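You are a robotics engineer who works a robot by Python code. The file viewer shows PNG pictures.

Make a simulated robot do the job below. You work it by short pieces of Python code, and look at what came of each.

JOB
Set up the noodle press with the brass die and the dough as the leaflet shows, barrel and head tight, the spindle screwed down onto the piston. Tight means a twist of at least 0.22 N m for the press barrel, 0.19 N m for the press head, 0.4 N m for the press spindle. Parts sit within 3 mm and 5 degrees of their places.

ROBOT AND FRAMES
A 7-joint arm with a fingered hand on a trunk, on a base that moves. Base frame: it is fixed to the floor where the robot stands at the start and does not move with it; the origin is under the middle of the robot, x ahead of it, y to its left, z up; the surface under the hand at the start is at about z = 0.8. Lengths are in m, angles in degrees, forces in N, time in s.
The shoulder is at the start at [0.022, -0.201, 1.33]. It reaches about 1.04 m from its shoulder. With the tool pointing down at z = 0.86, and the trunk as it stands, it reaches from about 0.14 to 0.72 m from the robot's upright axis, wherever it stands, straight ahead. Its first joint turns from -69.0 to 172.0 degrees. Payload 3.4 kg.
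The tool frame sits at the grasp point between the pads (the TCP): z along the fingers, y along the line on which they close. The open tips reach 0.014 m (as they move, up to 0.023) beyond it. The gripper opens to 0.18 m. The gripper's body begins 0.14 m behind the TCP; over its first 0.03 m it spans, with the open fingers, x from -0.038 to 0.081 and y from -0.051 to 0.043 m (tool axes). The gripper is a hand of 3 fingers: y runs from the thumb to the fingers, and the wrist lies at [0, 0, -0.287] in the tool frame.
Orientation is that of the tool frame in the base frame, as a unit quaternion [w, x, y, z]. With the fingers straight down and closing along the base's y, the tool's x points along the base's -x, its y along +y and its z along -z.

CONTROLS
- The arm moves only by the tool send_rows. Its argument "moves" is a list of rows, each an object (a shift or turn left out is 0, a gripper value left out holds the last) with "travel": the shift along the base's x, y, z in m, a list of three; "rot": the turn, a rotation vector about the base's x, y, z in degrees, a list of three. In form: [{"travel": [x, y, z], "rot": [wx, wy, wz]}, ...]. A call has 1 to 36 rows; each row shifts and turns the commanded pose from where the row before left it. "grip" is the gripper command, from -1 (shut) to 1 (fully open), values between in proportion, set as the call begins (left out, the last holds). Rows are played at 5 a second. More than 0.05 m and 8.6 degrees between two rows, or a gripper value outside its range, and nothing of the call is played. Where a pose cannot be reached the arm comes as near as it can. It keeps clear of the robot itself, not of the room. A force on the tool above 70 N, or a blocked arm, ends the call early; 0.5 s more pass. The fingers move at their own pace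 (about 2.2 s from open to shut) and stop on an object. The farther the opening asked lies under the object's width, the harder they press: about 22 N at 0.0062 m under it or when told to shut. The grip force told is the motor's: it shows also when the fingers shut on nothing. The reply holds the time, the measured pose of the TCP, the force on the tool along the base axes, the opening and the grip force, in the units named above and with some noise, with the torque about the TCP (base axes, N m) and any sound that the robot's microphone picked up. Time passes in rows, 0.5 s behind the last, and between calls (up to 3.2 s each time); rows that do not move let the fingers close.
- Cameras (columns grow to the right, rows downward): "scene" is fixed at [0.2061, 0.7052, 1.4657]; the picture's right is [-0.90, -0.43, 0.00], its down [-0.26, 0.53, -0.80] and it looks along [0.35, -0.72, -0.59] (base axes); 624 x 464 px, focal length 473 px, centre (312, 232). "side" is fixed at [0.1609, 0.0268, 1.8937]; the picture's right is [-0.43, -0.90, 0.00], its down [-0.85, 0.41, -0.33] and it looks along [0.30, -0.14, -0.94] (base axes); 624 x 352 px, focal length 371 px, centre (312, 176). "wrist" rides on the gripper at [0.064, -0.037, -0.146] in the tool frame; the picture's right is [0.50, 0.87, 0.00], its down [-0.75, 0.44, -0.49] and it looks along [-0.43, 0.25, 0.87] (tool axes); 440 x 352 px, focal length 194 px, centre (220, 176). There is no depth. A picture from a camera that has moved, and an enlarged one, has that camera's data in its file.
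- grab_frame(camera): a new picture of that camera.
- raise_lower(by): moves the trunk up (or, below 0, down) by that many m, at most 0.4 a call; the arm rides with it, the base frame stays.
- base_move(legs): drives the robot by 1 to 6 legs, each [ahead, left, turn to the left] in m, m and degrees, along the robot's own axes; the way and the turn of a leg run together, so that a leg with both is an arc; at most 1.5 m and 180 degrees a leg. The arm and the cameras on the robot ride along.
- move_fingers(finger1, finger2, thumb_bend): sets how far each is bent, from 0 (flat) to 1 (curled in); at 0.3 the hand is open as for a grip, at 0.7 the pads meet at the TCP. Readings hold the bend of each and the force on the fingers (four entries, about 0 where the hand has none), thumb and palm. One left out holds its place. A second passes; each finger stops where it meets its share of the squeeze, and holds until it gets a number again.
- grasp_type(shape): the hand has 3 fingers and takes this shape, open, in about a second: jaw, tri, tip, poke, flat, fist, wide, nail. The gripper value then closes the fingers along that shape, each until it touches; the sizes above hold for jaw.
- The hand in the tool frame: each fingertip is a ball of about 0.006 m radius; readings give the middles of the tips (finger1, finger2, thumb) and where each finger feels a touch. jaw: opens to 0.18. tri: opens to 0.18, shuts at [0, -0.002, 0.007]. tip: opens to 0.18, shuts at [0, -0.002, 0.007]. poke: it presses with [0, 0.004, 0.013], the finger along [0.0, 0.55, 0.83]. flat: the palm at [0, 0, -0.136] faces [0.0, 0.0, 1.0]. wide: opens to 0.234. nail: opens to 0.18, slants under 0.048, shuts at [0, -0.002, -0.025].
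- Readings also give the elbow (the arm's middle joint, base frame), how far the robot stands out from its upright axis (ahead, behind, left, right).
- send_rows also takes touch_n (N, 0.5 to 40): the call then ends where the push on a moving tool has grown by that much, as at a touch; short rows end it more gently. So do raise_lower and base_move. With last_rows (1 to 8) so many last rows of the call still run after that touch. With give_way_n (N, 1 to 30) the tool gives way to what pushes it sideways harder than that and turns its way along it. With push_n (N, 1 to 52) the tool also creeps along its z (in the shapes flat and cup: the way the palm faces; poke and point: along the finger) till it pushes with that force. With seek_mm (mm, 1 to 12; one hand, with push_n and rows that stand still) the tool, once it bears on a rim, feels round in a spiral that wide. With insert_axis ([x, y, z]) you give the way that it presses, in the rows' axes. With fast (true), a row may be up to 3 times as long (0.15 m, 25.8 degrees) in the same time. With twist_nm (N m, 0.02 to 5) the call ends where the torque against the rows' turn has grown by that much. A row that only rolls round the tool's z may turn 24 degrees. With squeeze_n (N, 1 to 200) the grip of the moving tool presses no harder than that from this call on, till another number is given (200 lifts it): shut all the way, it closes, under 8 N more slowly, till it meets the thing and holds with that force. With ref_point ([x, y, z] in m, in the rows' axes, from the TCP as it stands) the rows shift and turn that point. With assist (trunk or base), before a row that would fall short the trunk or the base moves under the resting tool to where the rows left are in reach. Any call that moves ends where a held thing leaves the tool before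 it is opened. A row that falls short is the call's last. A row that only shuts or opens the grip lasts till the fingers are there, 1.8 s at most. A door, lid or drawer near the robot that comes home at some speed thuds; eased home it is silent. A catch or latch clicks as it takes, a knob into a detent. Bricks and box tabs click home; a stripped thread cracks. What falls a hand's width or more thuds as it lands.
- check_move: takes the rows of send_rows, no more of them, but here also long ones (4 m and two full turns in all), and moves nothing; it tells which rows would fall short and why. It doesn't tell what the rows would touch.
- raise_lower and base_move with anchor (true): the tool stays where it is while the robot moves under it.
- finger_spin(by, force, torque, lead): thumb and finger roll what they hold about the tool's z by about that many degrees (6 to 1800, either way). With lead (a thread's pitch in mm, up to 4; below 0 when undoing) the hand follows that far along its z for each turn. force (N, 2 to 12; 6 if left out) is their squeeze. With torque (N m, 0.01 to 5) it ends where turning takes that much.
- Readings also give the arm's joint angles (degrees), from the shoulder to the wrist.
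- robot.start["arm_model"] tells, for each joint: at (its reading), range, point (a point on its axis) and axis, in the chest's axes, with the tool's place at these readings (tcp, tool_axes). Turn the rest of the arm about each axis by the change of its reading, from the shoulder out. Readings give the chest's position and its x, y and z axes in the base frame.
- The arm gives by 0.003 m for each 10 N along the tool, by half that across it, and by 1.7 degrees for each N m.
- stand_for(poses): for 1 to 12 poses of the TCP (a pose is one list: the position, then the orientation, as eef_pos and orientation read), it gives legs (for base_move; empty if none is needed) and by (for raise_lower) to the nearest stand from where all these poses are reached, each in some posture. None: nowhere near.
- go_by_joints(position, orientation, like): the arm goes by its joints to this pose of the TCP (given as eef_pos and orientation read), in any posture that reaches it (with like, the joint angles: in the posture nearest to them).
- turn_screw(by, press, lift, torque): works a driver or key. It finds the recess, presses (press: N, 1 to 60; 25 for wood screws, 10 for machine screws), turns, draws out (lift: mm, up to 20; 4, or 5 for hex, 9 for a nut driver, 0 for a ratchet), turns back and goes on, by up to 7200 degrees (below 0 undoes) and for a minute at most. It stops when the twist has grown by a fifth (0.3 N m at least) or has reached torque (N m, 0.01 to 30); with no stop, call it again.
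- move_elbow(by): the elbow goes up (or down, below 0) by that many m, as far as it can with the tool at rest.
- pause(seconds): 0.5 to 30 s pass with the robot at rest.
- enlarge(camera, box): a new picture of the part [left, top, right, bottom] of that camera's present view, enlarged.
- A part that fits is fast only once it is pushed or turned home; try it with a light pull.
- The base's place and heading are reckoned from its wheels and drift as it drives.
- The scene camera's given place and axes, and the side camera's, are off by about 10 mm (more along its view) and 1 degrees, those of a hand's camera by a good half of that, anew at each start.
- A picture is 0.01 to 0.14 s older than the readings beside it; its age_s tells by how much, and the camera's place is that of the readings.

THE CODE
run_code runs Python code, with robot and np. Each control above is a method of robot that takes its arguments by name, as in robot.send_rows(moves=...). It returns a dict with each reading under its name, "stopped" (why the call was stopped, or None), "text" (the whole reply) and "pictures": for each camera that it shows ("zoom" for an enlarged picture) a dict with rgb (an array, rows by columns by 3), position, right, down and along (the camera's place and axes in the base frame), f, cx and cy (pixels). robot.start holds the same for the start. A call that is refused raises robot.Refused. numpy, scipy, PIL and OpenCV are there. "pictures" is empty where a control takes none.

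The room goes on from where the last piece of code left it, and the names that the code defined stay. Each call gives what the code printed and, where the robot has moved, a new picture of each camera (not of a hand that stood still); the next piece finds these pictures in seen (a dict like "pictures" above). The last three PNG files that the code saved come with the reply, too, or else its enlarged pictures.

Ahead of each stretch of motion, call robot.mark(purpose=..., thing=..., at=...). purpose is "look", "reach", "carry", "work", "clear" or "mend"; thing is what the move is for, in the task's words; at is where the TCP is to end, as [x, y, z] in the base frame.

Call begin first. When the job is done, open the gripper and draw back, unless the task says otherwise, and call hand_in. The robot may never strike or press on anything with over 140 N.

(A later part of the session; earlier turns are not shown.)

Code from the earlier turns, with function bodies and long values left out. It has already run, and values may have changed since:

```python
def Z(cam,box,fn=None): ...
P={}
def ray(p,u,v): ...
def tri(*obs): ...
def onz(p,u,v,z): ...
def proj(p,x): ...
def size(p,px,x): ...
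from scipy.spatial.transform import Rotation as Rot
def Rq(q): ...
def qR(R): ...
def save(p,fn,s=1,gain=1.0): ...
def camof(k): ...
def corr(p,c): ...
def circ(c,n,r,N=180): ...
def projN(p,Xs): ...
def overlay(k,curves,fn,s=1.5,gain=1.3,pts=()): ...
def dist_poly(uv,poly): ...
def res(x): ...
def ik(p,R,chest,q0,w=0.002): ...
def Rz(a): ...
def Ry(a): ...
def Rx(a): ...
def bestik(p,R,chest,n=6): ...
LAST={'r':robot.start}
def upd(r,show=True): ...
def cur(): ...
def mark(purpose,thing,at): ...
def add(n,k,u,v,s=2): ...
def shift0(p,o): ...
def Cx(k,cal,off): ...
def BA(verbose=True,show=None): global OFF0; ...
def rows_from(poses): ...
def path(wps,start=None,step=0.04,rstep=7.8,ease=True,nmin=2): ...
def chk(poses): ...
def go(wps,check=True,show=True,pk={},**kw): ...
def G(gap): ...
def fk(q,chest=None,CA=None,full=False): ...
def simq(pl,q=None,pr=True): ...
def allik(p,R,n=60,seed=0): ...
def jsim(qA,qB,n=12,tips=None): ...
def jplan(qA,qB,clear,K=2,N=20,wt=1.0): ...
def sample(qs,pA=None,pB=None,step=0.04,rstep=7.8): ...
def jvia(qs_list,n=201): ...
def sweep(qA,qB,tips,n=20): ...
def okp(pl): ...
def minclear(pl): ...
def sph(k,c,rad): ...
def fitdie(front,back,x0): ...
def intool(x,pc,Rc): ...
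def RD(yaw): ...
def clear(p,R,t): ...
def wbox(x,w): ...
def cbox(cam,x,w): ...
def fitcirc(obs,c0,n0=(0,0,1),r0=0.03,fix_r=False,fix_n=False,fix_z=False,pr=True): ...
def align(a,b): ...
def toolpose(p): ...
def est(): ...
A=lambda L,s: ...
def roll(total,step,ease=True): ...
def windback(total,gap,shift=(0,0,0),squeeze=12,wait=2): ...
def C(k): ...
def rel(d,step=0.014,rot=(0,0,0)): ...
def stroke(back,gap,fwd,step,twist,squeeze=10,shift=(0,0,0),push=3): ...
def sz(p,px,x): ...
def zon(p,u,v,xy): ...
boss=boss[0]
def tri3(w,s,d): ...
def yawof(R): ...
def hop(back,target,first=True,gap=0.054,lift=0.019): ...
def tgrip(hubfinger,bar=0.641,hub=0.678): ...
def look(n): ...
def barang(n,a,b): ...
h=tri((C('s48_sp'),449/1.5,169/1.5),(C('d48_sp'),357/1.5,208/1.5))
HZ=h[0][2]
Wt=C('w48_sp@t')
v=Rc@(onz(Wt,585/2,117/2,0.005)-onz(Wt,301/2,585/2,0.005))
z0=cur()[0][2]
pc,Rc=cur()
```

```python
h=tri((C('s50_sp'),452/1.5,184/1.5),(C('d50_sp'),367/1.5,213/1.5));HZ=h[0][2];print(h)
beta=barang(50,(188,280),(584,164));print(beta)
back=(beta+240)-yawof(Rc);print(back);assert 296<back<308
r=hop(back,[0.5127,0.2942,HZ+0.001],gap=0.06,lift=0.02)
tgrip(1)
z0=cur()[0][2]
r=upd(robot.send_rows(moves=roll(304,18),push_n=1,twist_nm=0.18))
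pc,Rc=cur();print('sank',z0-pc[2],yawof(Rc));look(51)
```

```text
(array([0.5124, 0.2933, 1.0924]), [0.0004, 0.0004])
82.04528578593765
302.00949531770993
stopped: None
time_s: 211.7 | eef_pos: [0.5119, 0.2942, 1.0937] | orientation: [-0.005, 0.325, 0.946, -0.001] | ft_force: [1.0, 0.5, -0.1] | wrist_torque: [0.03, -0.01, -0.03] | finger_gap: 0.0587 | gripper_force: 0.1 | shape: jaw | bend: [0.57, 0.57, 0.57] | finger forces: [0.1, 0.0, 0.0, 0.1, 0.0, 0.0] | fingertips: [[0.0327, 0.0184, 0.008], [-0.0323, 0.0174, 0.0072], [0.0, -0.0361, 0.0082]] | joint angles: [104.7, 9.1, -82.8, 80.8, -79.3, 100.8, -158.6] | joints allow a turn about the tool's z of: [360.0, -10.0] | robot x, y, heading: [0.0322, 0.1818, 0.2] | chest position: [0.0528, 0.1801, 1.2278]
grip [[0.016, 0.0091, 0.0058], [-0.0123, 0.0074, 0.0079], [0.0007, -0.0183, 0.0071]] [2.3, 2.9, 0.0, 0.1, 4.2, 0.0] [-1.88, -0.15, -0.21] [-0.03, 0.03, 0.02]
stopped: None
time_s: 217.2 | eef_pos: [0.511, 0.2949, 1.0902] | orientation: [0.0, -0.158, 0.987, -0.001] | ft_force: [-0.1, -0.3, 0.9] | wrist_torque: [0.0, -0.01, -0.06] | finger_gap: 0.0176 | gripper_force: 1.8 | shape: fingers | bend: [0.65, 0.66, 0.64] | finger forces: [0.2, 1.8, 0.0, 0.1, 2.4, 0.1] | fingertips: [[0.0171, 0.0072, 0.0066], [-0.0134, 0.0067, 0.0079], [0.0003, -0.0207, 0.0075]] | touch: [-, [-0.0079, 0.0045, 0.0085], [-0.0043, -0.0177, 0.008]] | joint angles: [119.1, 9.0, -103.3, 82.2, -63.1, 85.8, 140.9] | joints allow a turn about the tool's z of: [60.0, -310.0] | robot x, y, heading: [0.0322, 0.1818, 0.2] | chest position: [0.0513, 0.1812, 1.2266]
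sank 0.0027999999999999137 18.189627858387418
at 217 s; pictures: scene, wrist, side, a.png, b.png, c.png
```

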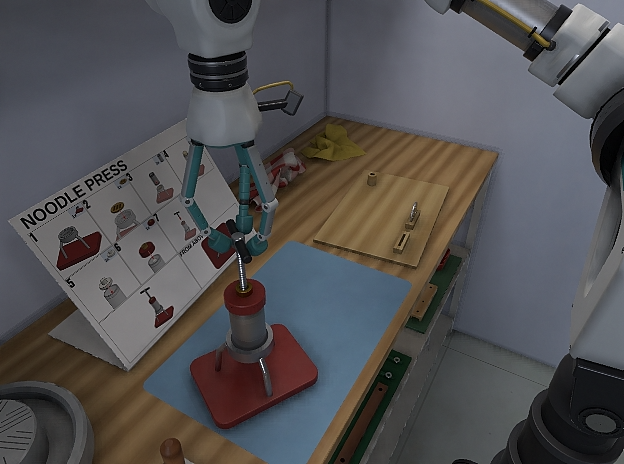

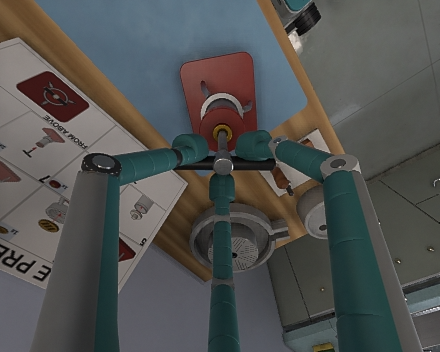

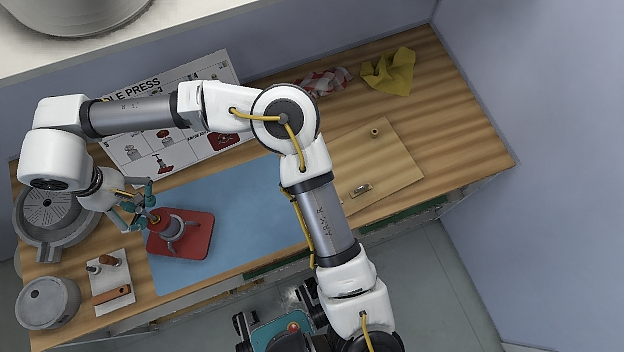

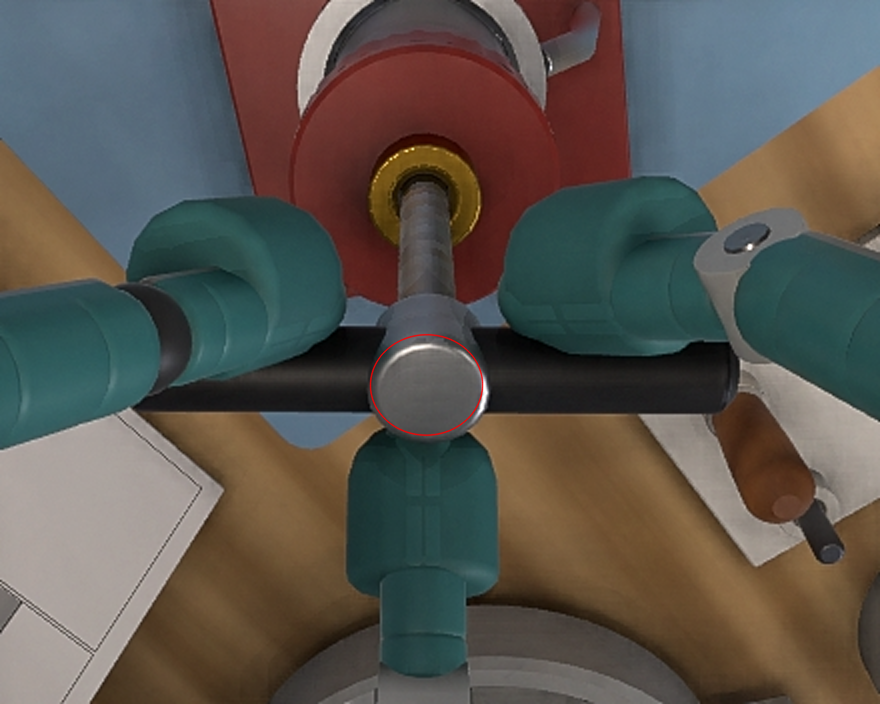

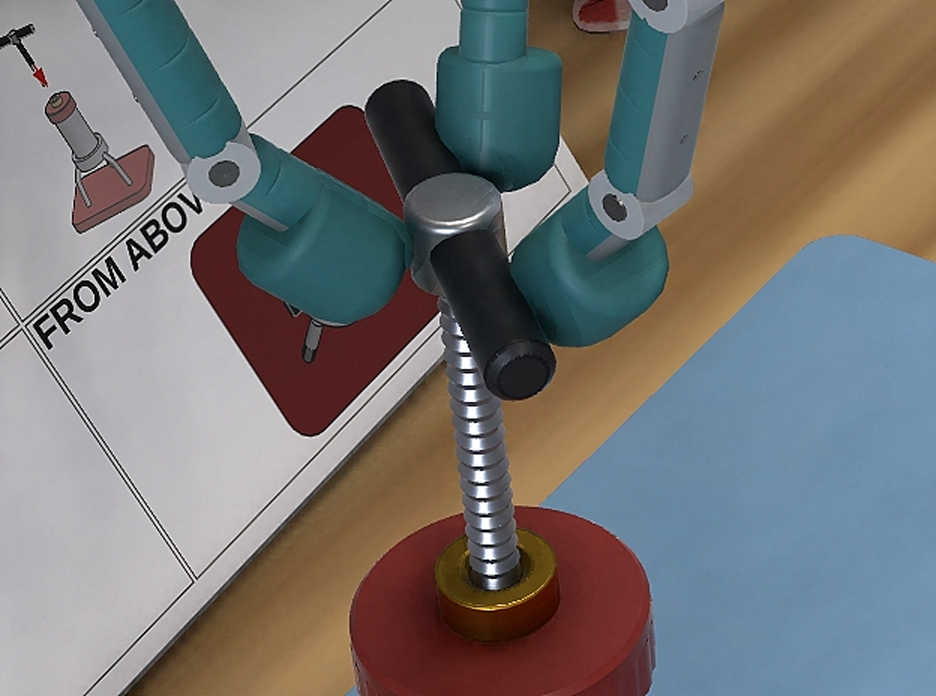

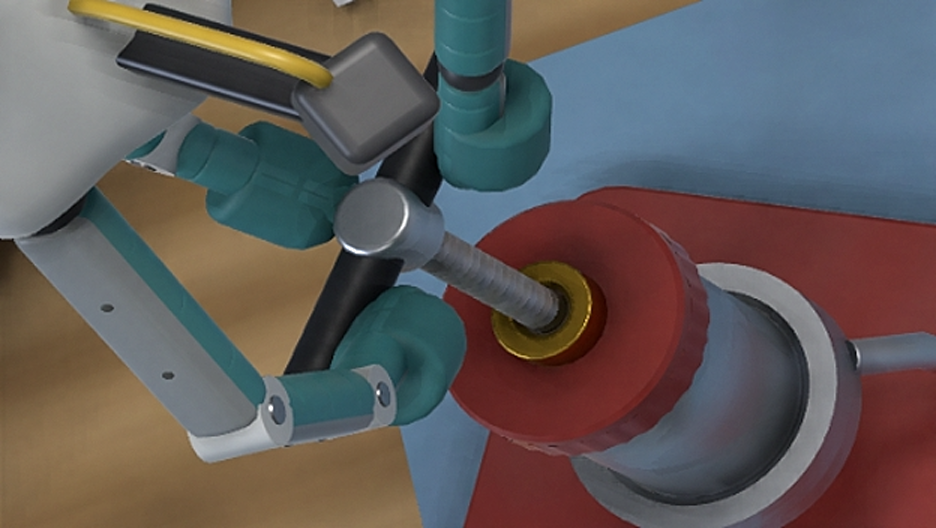

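```python
r=upd(robot.send_rows(moves=roll(23,12,ease=False),twist_nm=0.2),False)
pc,Rc=cur();print(r['stopped'],yawof(Rc),r['joint angles'],r['wrist_torque']);look(52)
```

```text
None 355.0707175991204 [121.0, 8.8, -105.9, 82.4, -60.7, 84.0, 162.9] [-0.03, 0.04, 0.07]
at 218 s; pictures: scene, wrist, side, a.png, b.png, c.png
```

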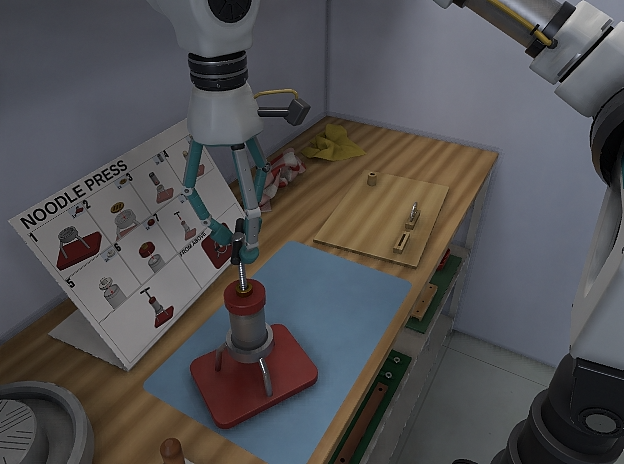

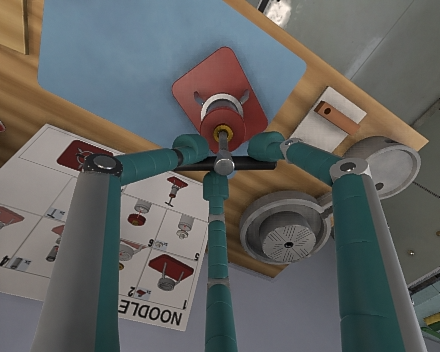

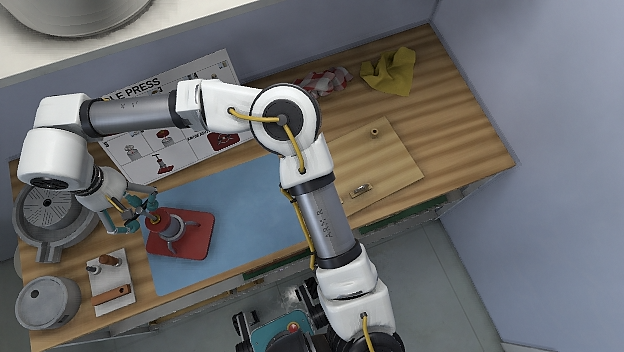

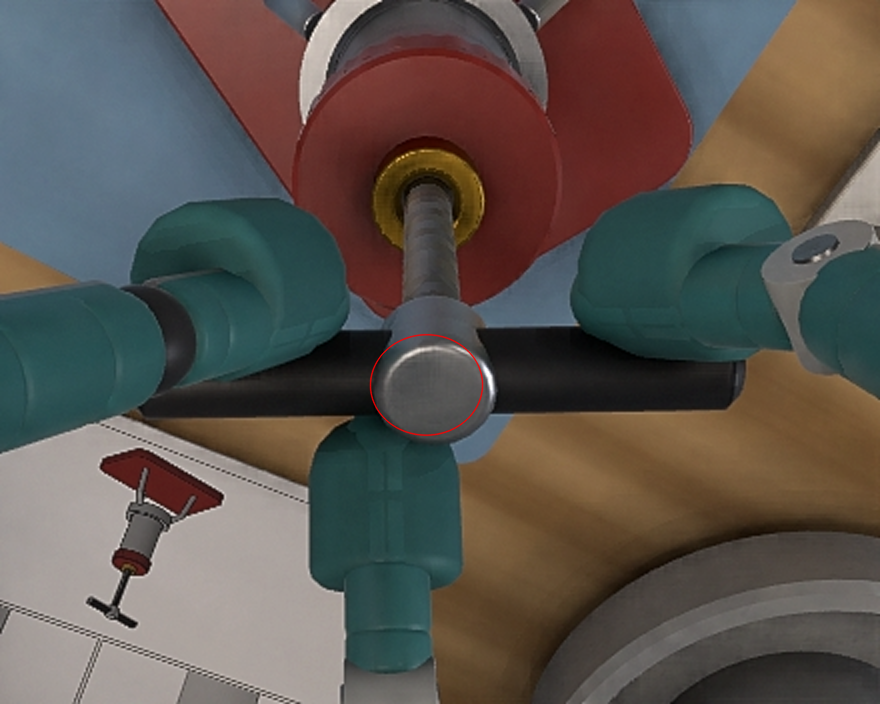

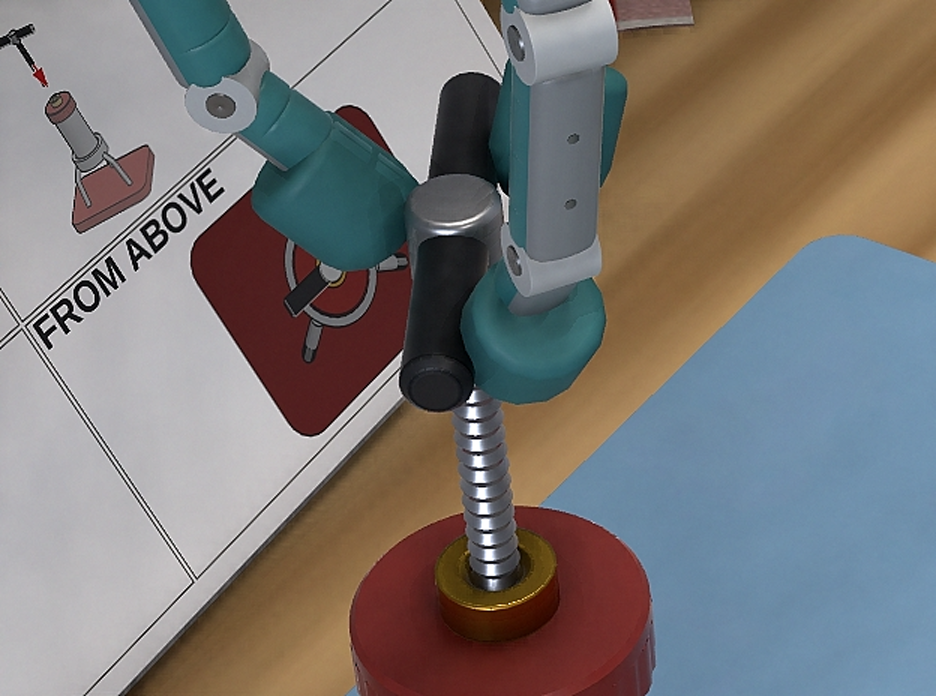

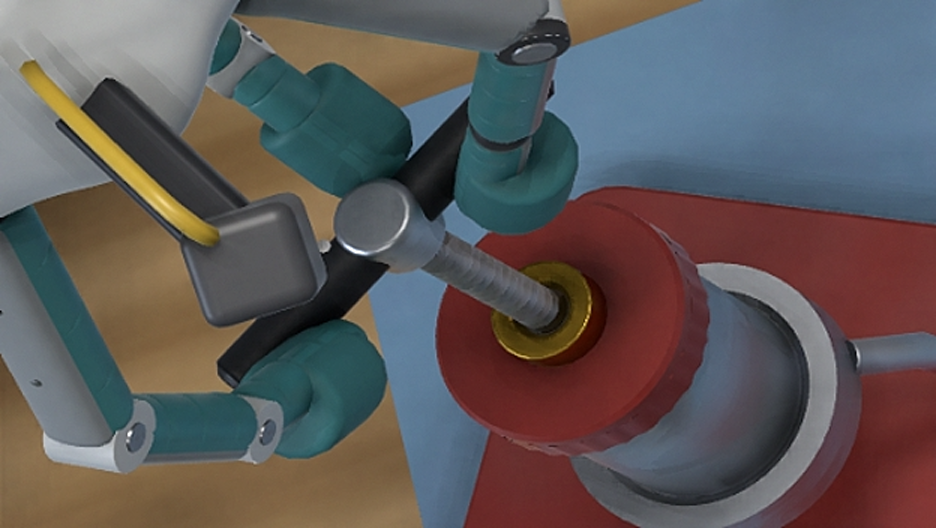

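```python
r=LAST['r']
for k,v in r.items():
    if k not in ('pictures','text'): print(k,v)
look(53)
```

```text
stopped None
time_s 218.2
eef_pos [0.5111, 0.2938, 1.0894]
orientation [-0.003, 0.043, 0.999, 0.0]
ft_force [-2.3, -2.1, 0.2]
wrist_torque [-0.03, 0.04, 0.07]
finger_gap 0.0293
gripper_force 2.3
shape fingers
bend [0.6, 0.67, 0.64]
finger forces [2.5, 1.3, 0.0, 0.0, 1.1, 0.0]
fingertips [[0.0223, 0.0174, 0.009], [-0.0147, 0.002, 0.0075], [0.0005, -0.0202, 0.0082]]
touch [[0.0178, 0.0219, 0.0093], [-0.0104, -0.0008, 0.0079], [-0.0049, -0.0177, 0.0075]]
joint angles [121.0, 8.8, -105.9, 82.4, -60.7, 84.0, 162.9]
elbow [0.4101, -0.0442, 1.4001]
joints allow a turn about the tool's z of [30.0, -340.0]
trunk travel left (down, up) [-0.332, 0.211]
robot x, y, heading [0.0322, 0.1818, 0.2]
stands out [0.588, 0.278, 0.268, 0.307]
chest position [0.0512, 0.1809, 1.2266]
chest axes [[0.9988, -0.0003, -0.0497], [0.0005, 1.0, 0.0024], [0.0497, -0.0024, 0.9988]]
at 218 s; pictures: a.png, b.png, c.png
```

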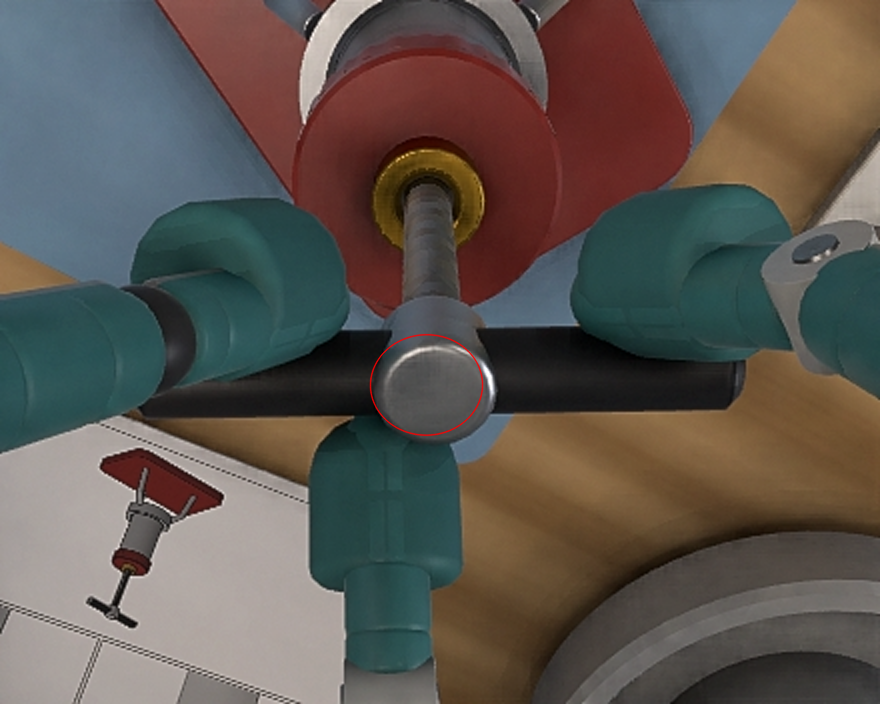

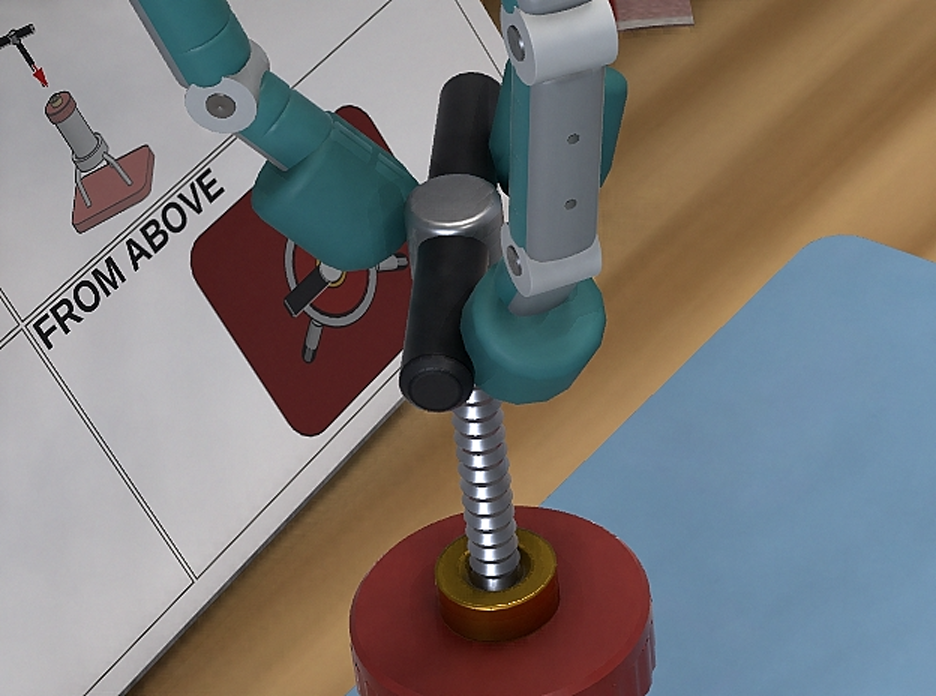

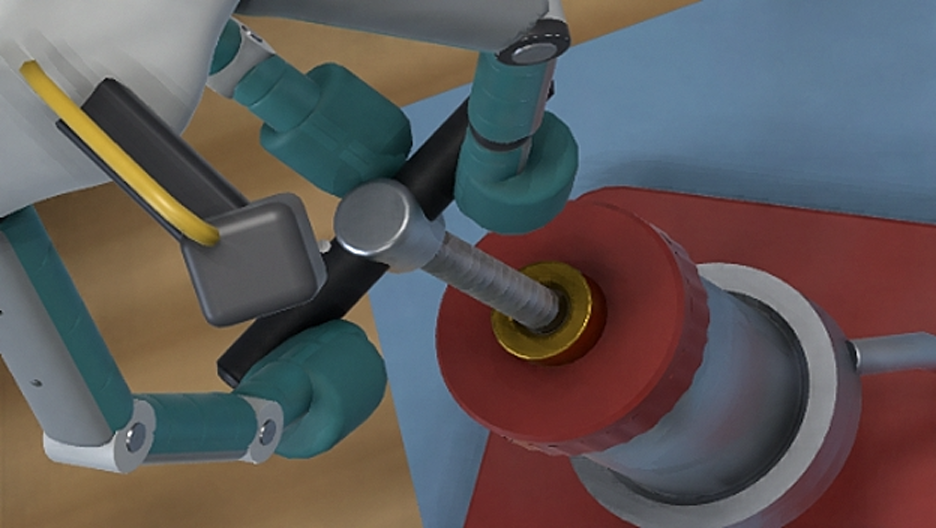

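```python
AX=np.array([0.512,0.2943])
pc,Rc=cur();psi0=yawof(Rc)%360;print(psi0)
psi1=324.0;back=(psi1-psi0)%360;print('back',back)
R1=RD(psi1);off=R1@np.array([0,0.020,0]);tgt=np.array([AX[0]-off[0],AX[1]-off[1],1.088]);print(tgt)
f=lambda a:[round(float(x),5) for x in a]
up=Rot.from_matrix(align(Rc[:,2],[0,0,-1])).as_rotvec(degrees=True);d=tgt-pc;lift=0.020
n=int(np.ceil((back-18)/23.95))
rows=[{},{'travel':f([0,0,lift*.45]),'rot':f(up)},{'travel':f([0,0,lift*.55]),'rot':[0,0,6]}]
rows+=[{'rot':[0,0,round((back-18)/n,3)]}]*n
dz=d[2]-lift
rows+=[{'travel':f([d[0]*.55,d[1]*.55,0]),'rot':[0,0,8]},{'travel':f([d[0]*.45,d[1]*.45,dz*.08]),'rot':[0,0,4]},{'travel':f([0,0,dz*.32])},{'travel':f([0,0,dz*.38])},{'travel':f([0,0,dz*.22])}]
t=robot.check_move(moves=rows)['text'];print(len(rows),t)
assert 'fall short' not in t
mark('reach','press spindle',tgt)
r=upd(robot.send_rows(moves=rows,grip=G(0.068),squeeze_n=200))
P['w54_sp']=Z('wrist',[110,60,370,268]);save(P['w54_sp'],'a.png',2,1.2)
P['s54_sp']=Z('scene',cbox('scene',boss+[0,0,0.065],150));save(P['s54_sp'],'b.png',1.5,1.5)
P['d54_sp']=Z('side',cbox('side',boss+[0,0,0.06],100));save(P['d54_sp'],'c.png',1.5,1.3)
```

```text
355.0707175991204
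back 328.9292824008796
[0.5002 0.2781 1.088 ]
21 every row is in reach
fingertips at the last pose, as now bent (base frame): [[0.494, 0.306, 1.079], [0.514, 0.271, 1.081], [0.49, 0.262, 1.081]]
stopped: None
time_s: 223.9 | eef_pos: [0.501, 0.2791, 1.0876] | orientation: [0.001, 0.308, 0.951, -0.003] | ft_force: [0.5, -0.3, 0.4] | wrist_torque: [0.0, -0.02, 0.02] | finger_gap: 0.0668 | gripper_force: 0.0 | shape: jaw | bend: [0.55, 0.55, 0.55] | finger forces: [0.0, 0.0, 0.1, 0.0, 0.0, 0.0] | fingertips: [[0.035, 0.0217, 0.0079], [-0.0352, 0.0204, 0.0081], [0.0004, -0.0406, 0.0081]] | joint angles: [103.7, 11.2, -81.7, 85.0, -80.3, 101.6, -158.5] | joints allow a turn about the tool's z of: [360.0, -10.0] | robot x, y, heading: [0.0321, 0.1818, 0.2] | chest position: [0.0522, 0.18, 1.2245]
at 224 s; pictures: scene, wrist, side, a.png, b.png, c.png
```

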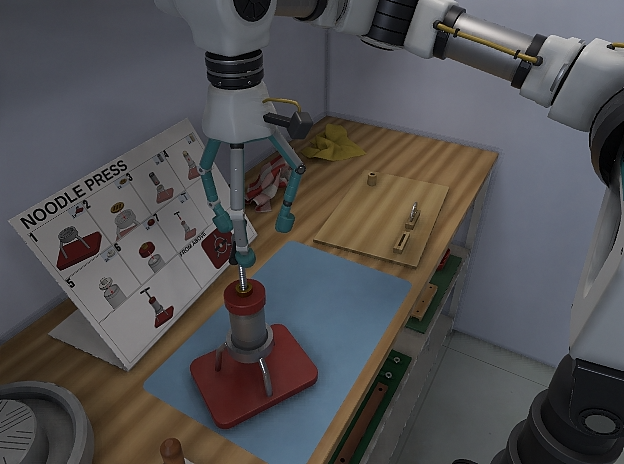

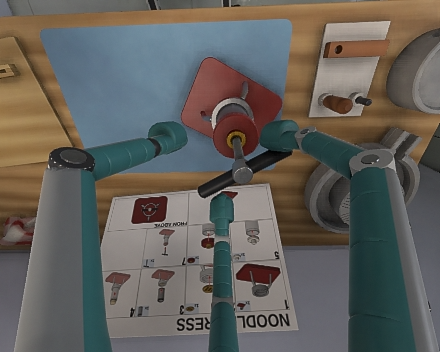

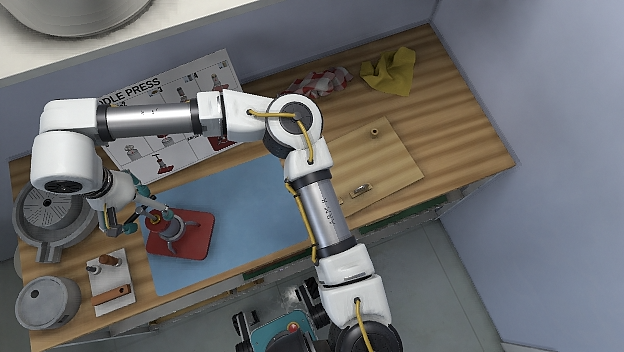

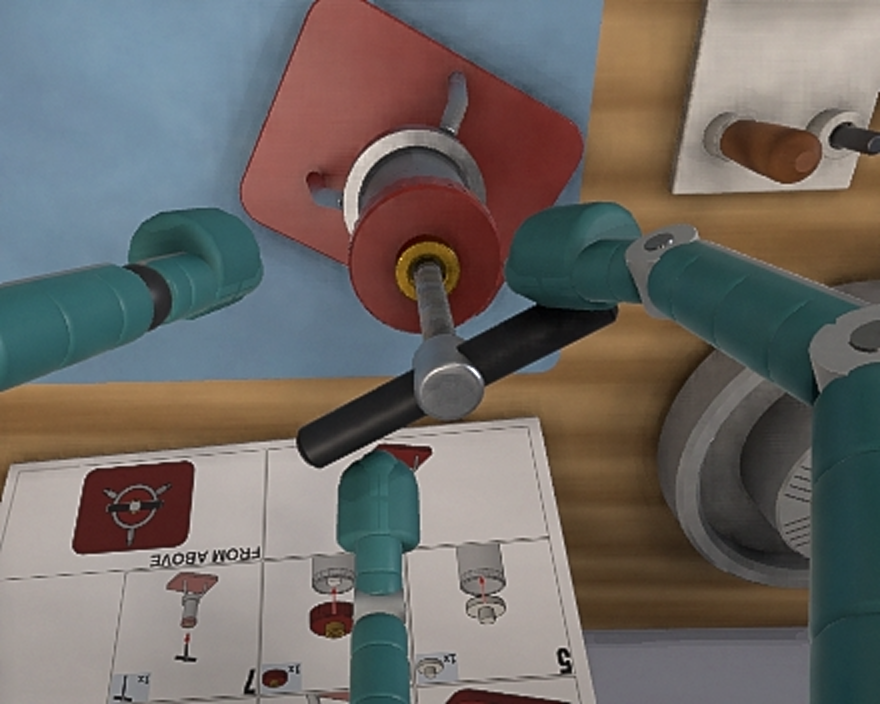

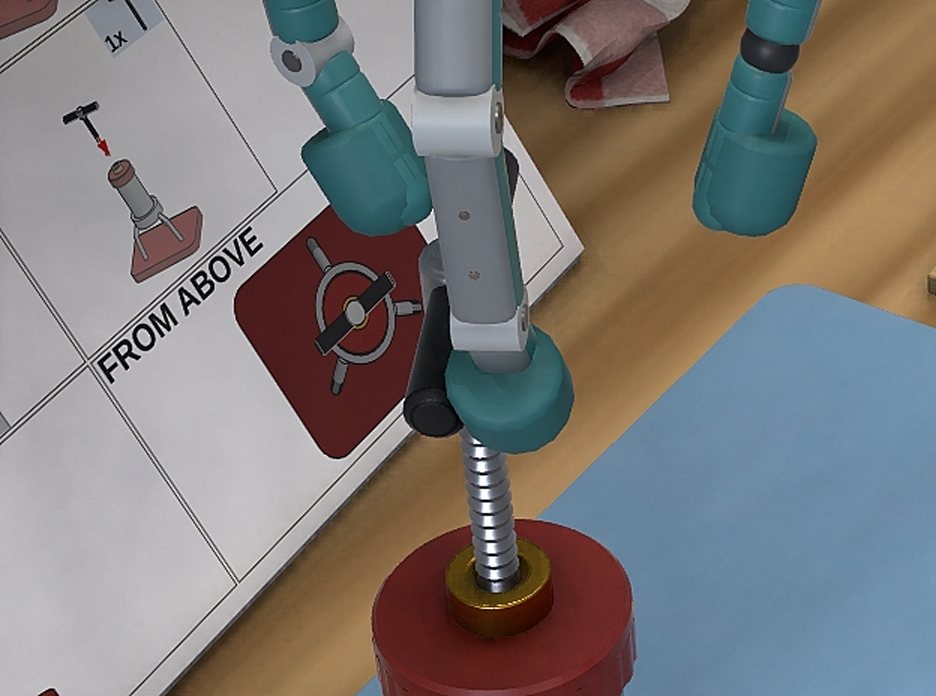

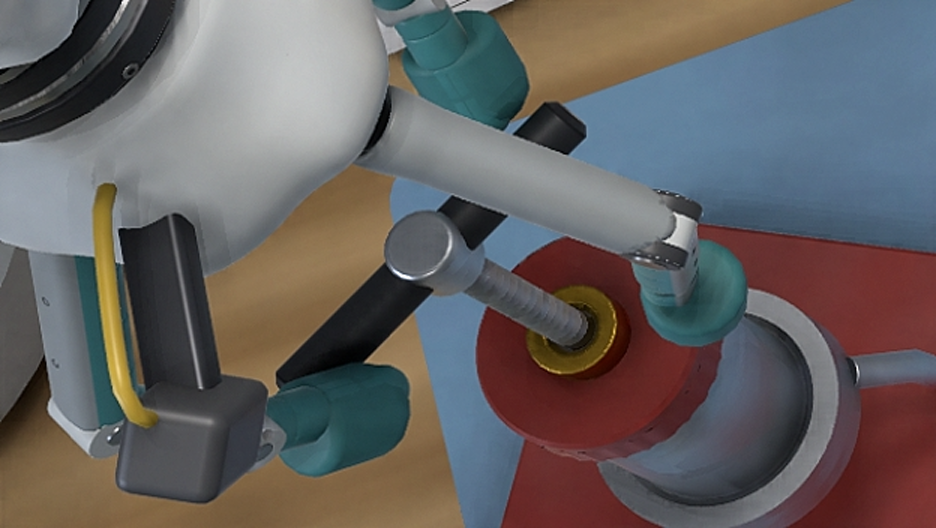

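```python
W=C('w54_sp@t');sc=880/P['w54_sp']['rgb'].shape[1];print(sc)
h=onz(W,449/sc,388/sc,-0.001);print('hub in tool',h)
pc,Rc=cur();print('hub world',pc+Rc@h)
ref=RD(324.0)@np.array([0,0.020,0])
ang=[4,7]+[8.4]*22+[7,6,5]+[4]*9
rows=[{'travel':[0,0,round(-0.00425*a/360,6)],'rot':[0,0,-a]} for a in ang];print(len(rows),sum(ang))
pl=[(tgt,RD(324.0))]
# reach test along the arc
test=[];p=tgt.copy();c=tgt+ref;s=0
for a in ang:
    s+=a;q=c-Rot.from_euler('z',-s,degrees=True).apply(ref);test.append({'travel':f(q-p),'rot':[0,0,-a]});p=q
t=robot.check_move(moves=test)['text'];print(t);assert 'fall short' not in t and abs(h[0])<0.003 and abs(h[1]-0.02)<0.003
mark('work','press spindle',p-[0,0,0.003])
r=upd(robot.send_rows(moves=rows,ref_point=f(ref),twist_nm=0.17))
print(yawof(cur()[1])%360)
def look2(n):
    P['w%d_sp'%n]=Z('wrist',[150,100,330,244]);save(P['w%d_sp'%n],'a.png',2,1.2)
    P['s%d_sp'%n]=Z('scene',cbox('scene',boss+[0,0,0.055],130));save(P['s%d_sp'%n],'b.png',1.5,1.5)
    P['d%d_sp'%n]=Z('side',cbox('side',boss+[0,0,0.04],90));save(P['d%d_sp'%n],'c.png',1.5,1.3)
look2(55)
```

```text
2.0
hub in tool [ 0.002   0.0185 -0.001 ]
hub world [0.5102 0.2952 1.0885]
36 249.8
every row is in reach
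fingertips at the last pose, as now bent (base frame): [[0.503, 0.261, 1.08], [0.524, 0.328, 1.08], [0.571, 0.279, 1.081]]
stopped: stopped in row 36: the torque grew by the amount asked; the commanded pose is now the measured one
time_s: 232.9 | eef_pos: [0.5321, 0.291, 1.0863] | orientation: [0.002, -0.63, 0.777, 0.0] | ft_force: [-0.3, -0.8, -0.4] | wrist_torque: [-0.05, -0.02, 0.15] | finger_gap: 0.0667 | gripper_force: 0.0 | shape: jaw | bend: [0.55, 0.55, 0.55] | finger forces: [1.6, 1.8, 0.1, 0.0, 0.0, 0.0] | fingertips: [[0.035, 0.0217, 0.0079], [-0.0352, 0.0204, 0.0081], [0.0004, -0.0406, 0.0081]] | touch: [[0.0344, 0.0262, 0.0075], [-0.0335, 0.014, 0.0072], -] | joint angles: [116.3, 9.3, -101.0, 79.2, -66.1, 87.8, 79.2] | joints allow a turn about the tool's z of: [120.0, -250.0] | robot x, y, heading: [0.0321, 0.1818, 0.2] | chest position: [0.0512, 0.1798, 1.2254] | stopped in row 36: the torque grew by the amount asked; the commanded pose is now the measured one
78.07080170482016
at 233 s; pictures: scene, wrist, side, a.png, b.png, c.png
```

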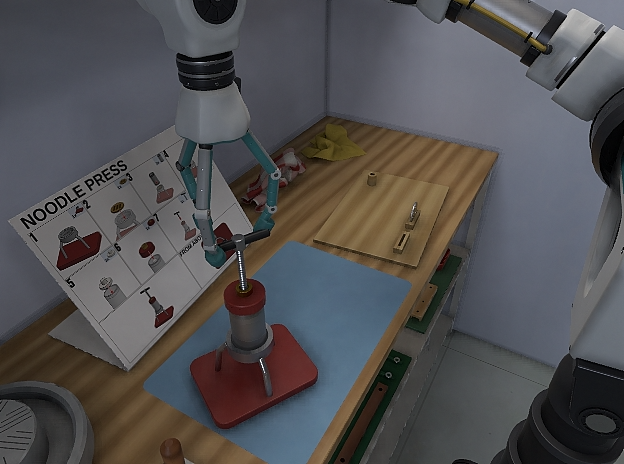

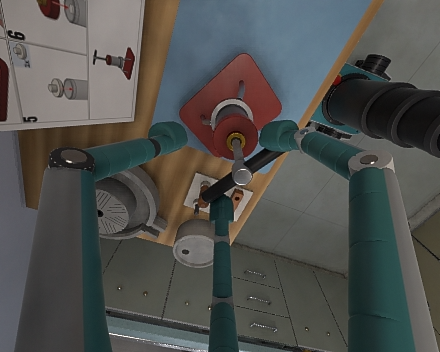

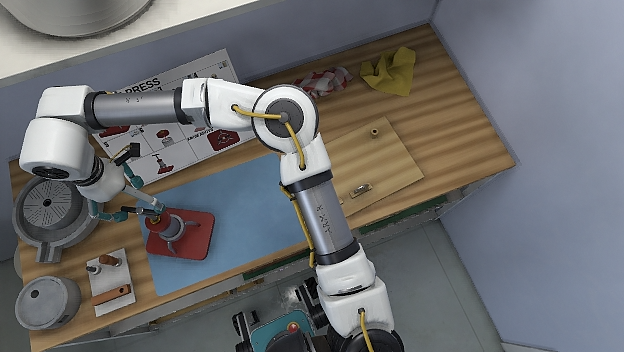

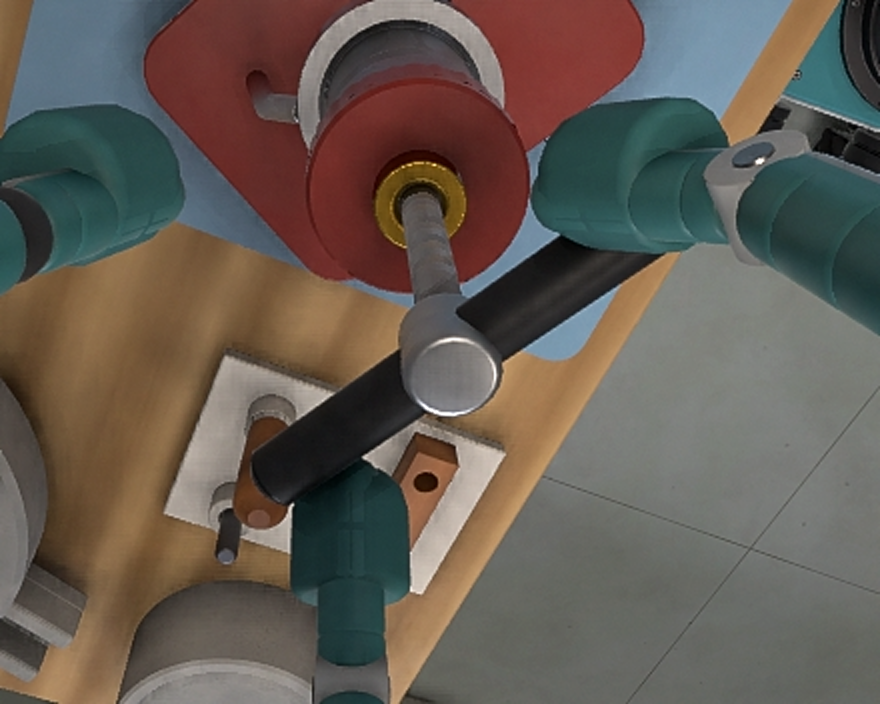

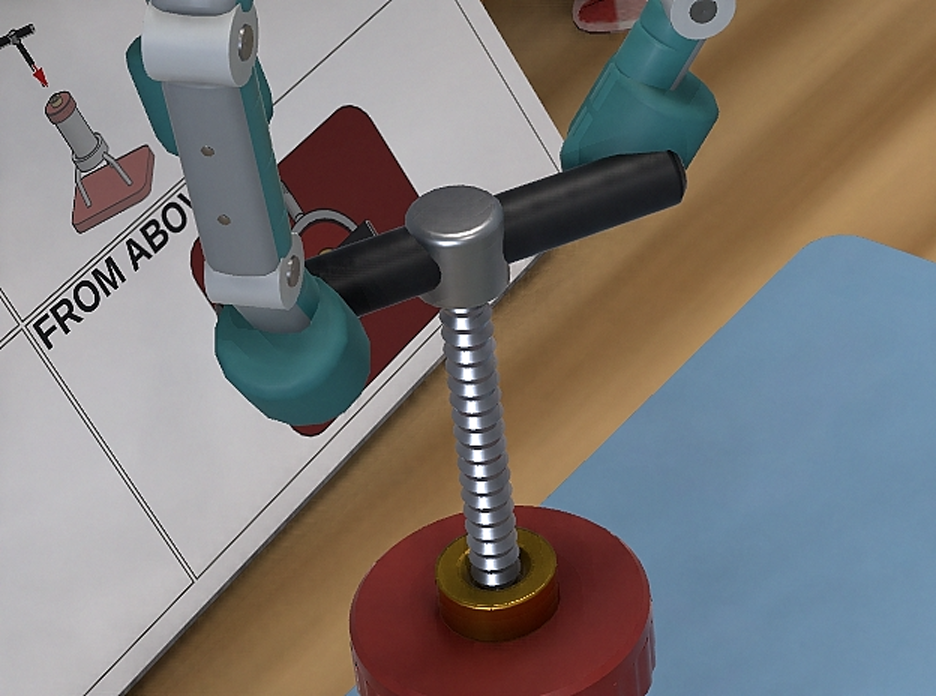

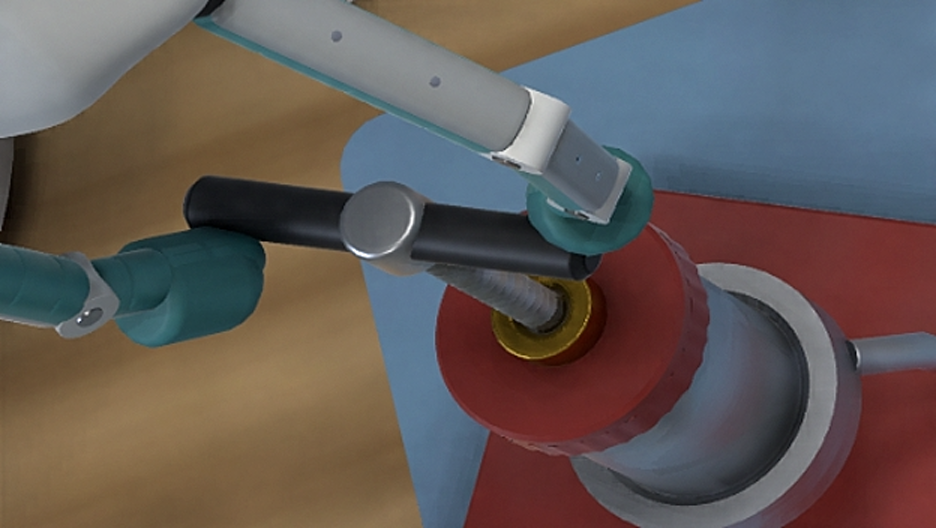

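```python
pc,Rc=cur();ps=yawof(Rc)%360
ref=RD(ps)@np.array([0,0.020,0])
rows=[{'travel':[0,0,round(-0.00425*1.2/360,6)],'rot':[0,0,-1.2]}]*36
r=upd(robot.send_rows(moves=rows,ref_point=f(ref),twist_nm=0.36))
print(ps,yawof(cur()[1])%360)
look2(56)
```

```text
stopped: stopped in row 29: the torque grew by the amount asked; the commanded pose is now the measured one
time_s: 241.5 | eef_pos: [0.526, 0.2813, 1.0869] | orientation: [0.0, -0.401, 0.916, 0.002] | ft_force: [-0.8, -0.7, 0.4] | wrist_torque: [-0.04, 0.01, 0.38] | finger_gap: 0.0676 | gripper_force: 0.0 | shape: jaw | bend: [0.55, 0.55, 0.55] | finger forces: [5.8, 5.1, 0.1, 0.0, 0.1, 0.0] | fingertips: [[0.0354, 0.0209, 0.0074], [-0.0358, 0.02, 0.0069], [0.0004, -0.0406, 0.0081]] | touch: [[0.0398, 0.0273, 0.0063], [-0.034, 0.0154, 0.0081], -] | joint angles: [118.6, 10.6, -103.9, 81.4, -63.6, 85.8, 109.4] | joints allow a turn about the tool's z of: [90.0, -280.0] | robot x, y, heading: [0.0322, 0.1818, 0.2] | chest position: [0.0513, 0.1797, 1.2254] | stopped in row 29: the torque grew by the amount asked; the commanded pose is now the measured one
78.07080170482016 47.28517172653375
at 242 s; pictures: scene, wrist, side, a.png, b.png, c.png
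```

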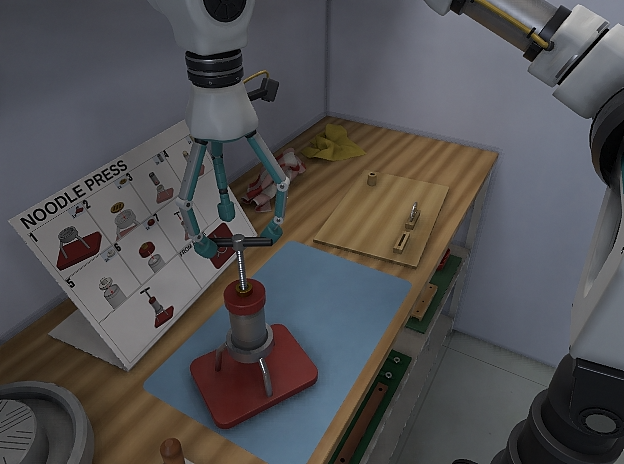

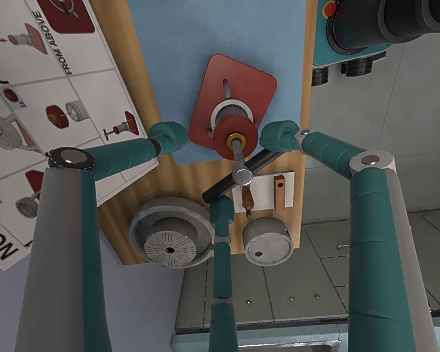

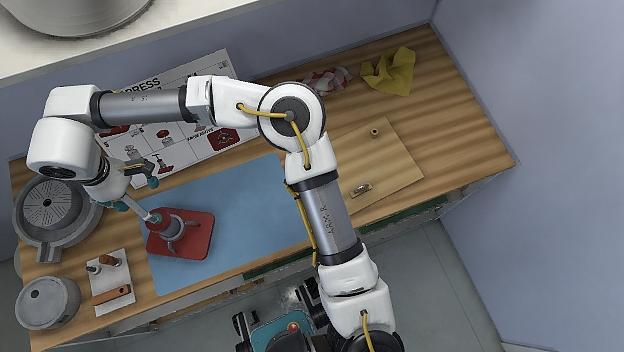

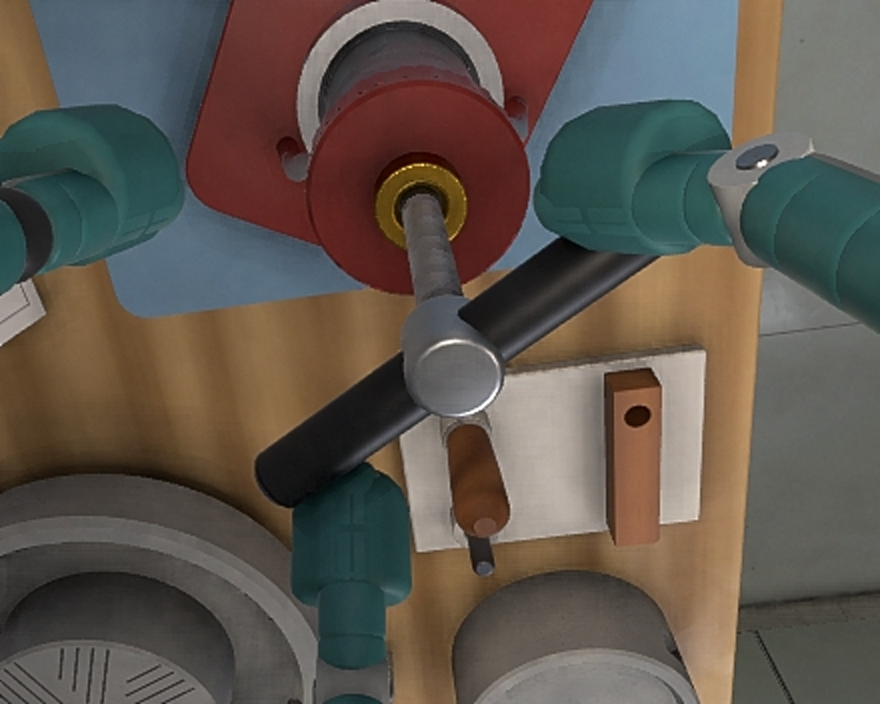

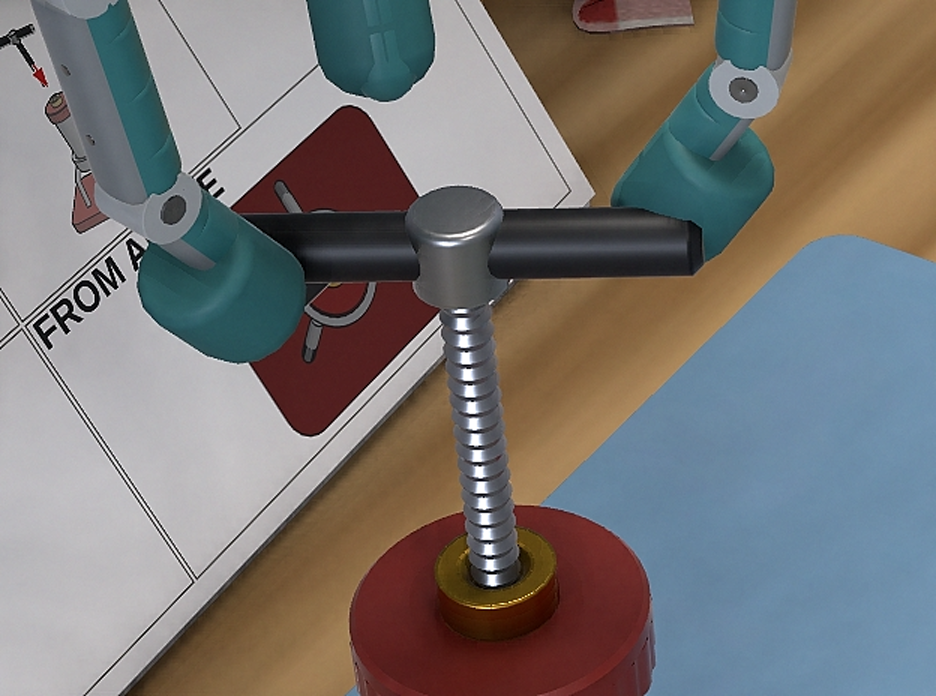

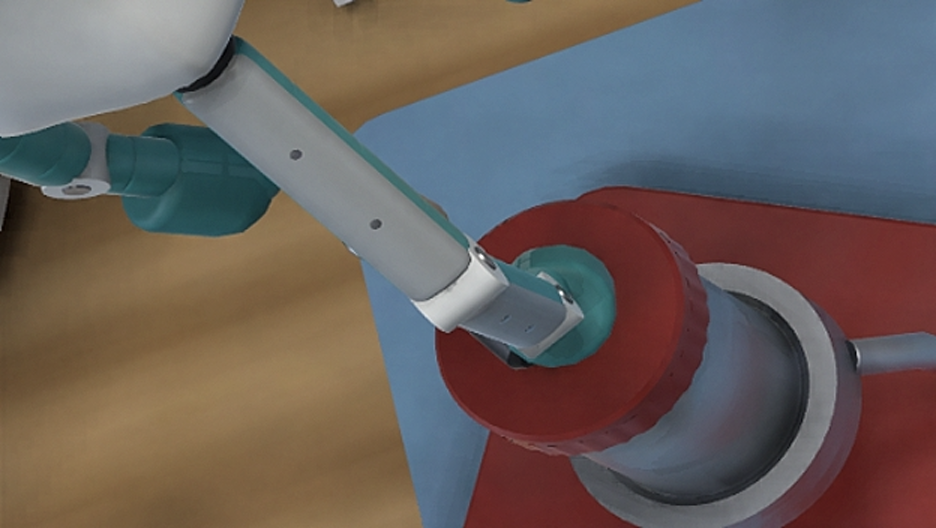

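```python
pc,Rc=cur();ps=yawof(Rc)%360
ref=RD(ps)@np.array([0,0.020,0])
rows=[{'rot':[0,0,-1.0]}]*11+[{}]*3
r=upd(robot.send_rows(moves=rows,ref_point=f(ref),twist_nm=0.28))
print(ps,yawof(cur()[1])%360)
look2(57)
```

```text
stopped: stopped in row 10: the torque grew by the amount asked; the commanded pose is now the measured one
time_s: 244.6 | eef_pos: [0.5256, 0.2788, 1.0865] | orientation: [-0.001, -0.346, 0.938, 0.001] | ft_force: [0.0, -1.3, 0.1] | wrist_torque: [0.0, -0.04, 0.66] | finger_gap: 0.0675 | gripper_force: 0.0 | shape: jaw | bend: [0.55, 0.55, 0.55] | finger forces: [9.1, 8.7, 0.0, 0.1, 0.0, 0.0] | fingertips: [[0.0348, 0.0187, 0.0073], [-0.0344, 0.0213, 0.0071], [0.0004, -0.0406, 0.0081]] | touch: [[0.0411, 0.0271, 0.0054], [-0.0339, 0.0168, 0.008], -] | joint angles: [119.2, 10.8, -104.5, 82.1, -63.0, 85.3, 116.3] | joints allow a turn about the tool's z of: [80.0, -290.0] | robot x, y, heading: [0.0321, 0.1818, 0.2] | chest position: [0.0513, 0.1797, 1.2253] | stopped in row 10: the torque grew by the amount asked; the commanded pose is now the measured one
47.28517172653375 40.49491583580699
at 245 s; pictures: scene, wrist, side, a.png, b.png, c.png
```

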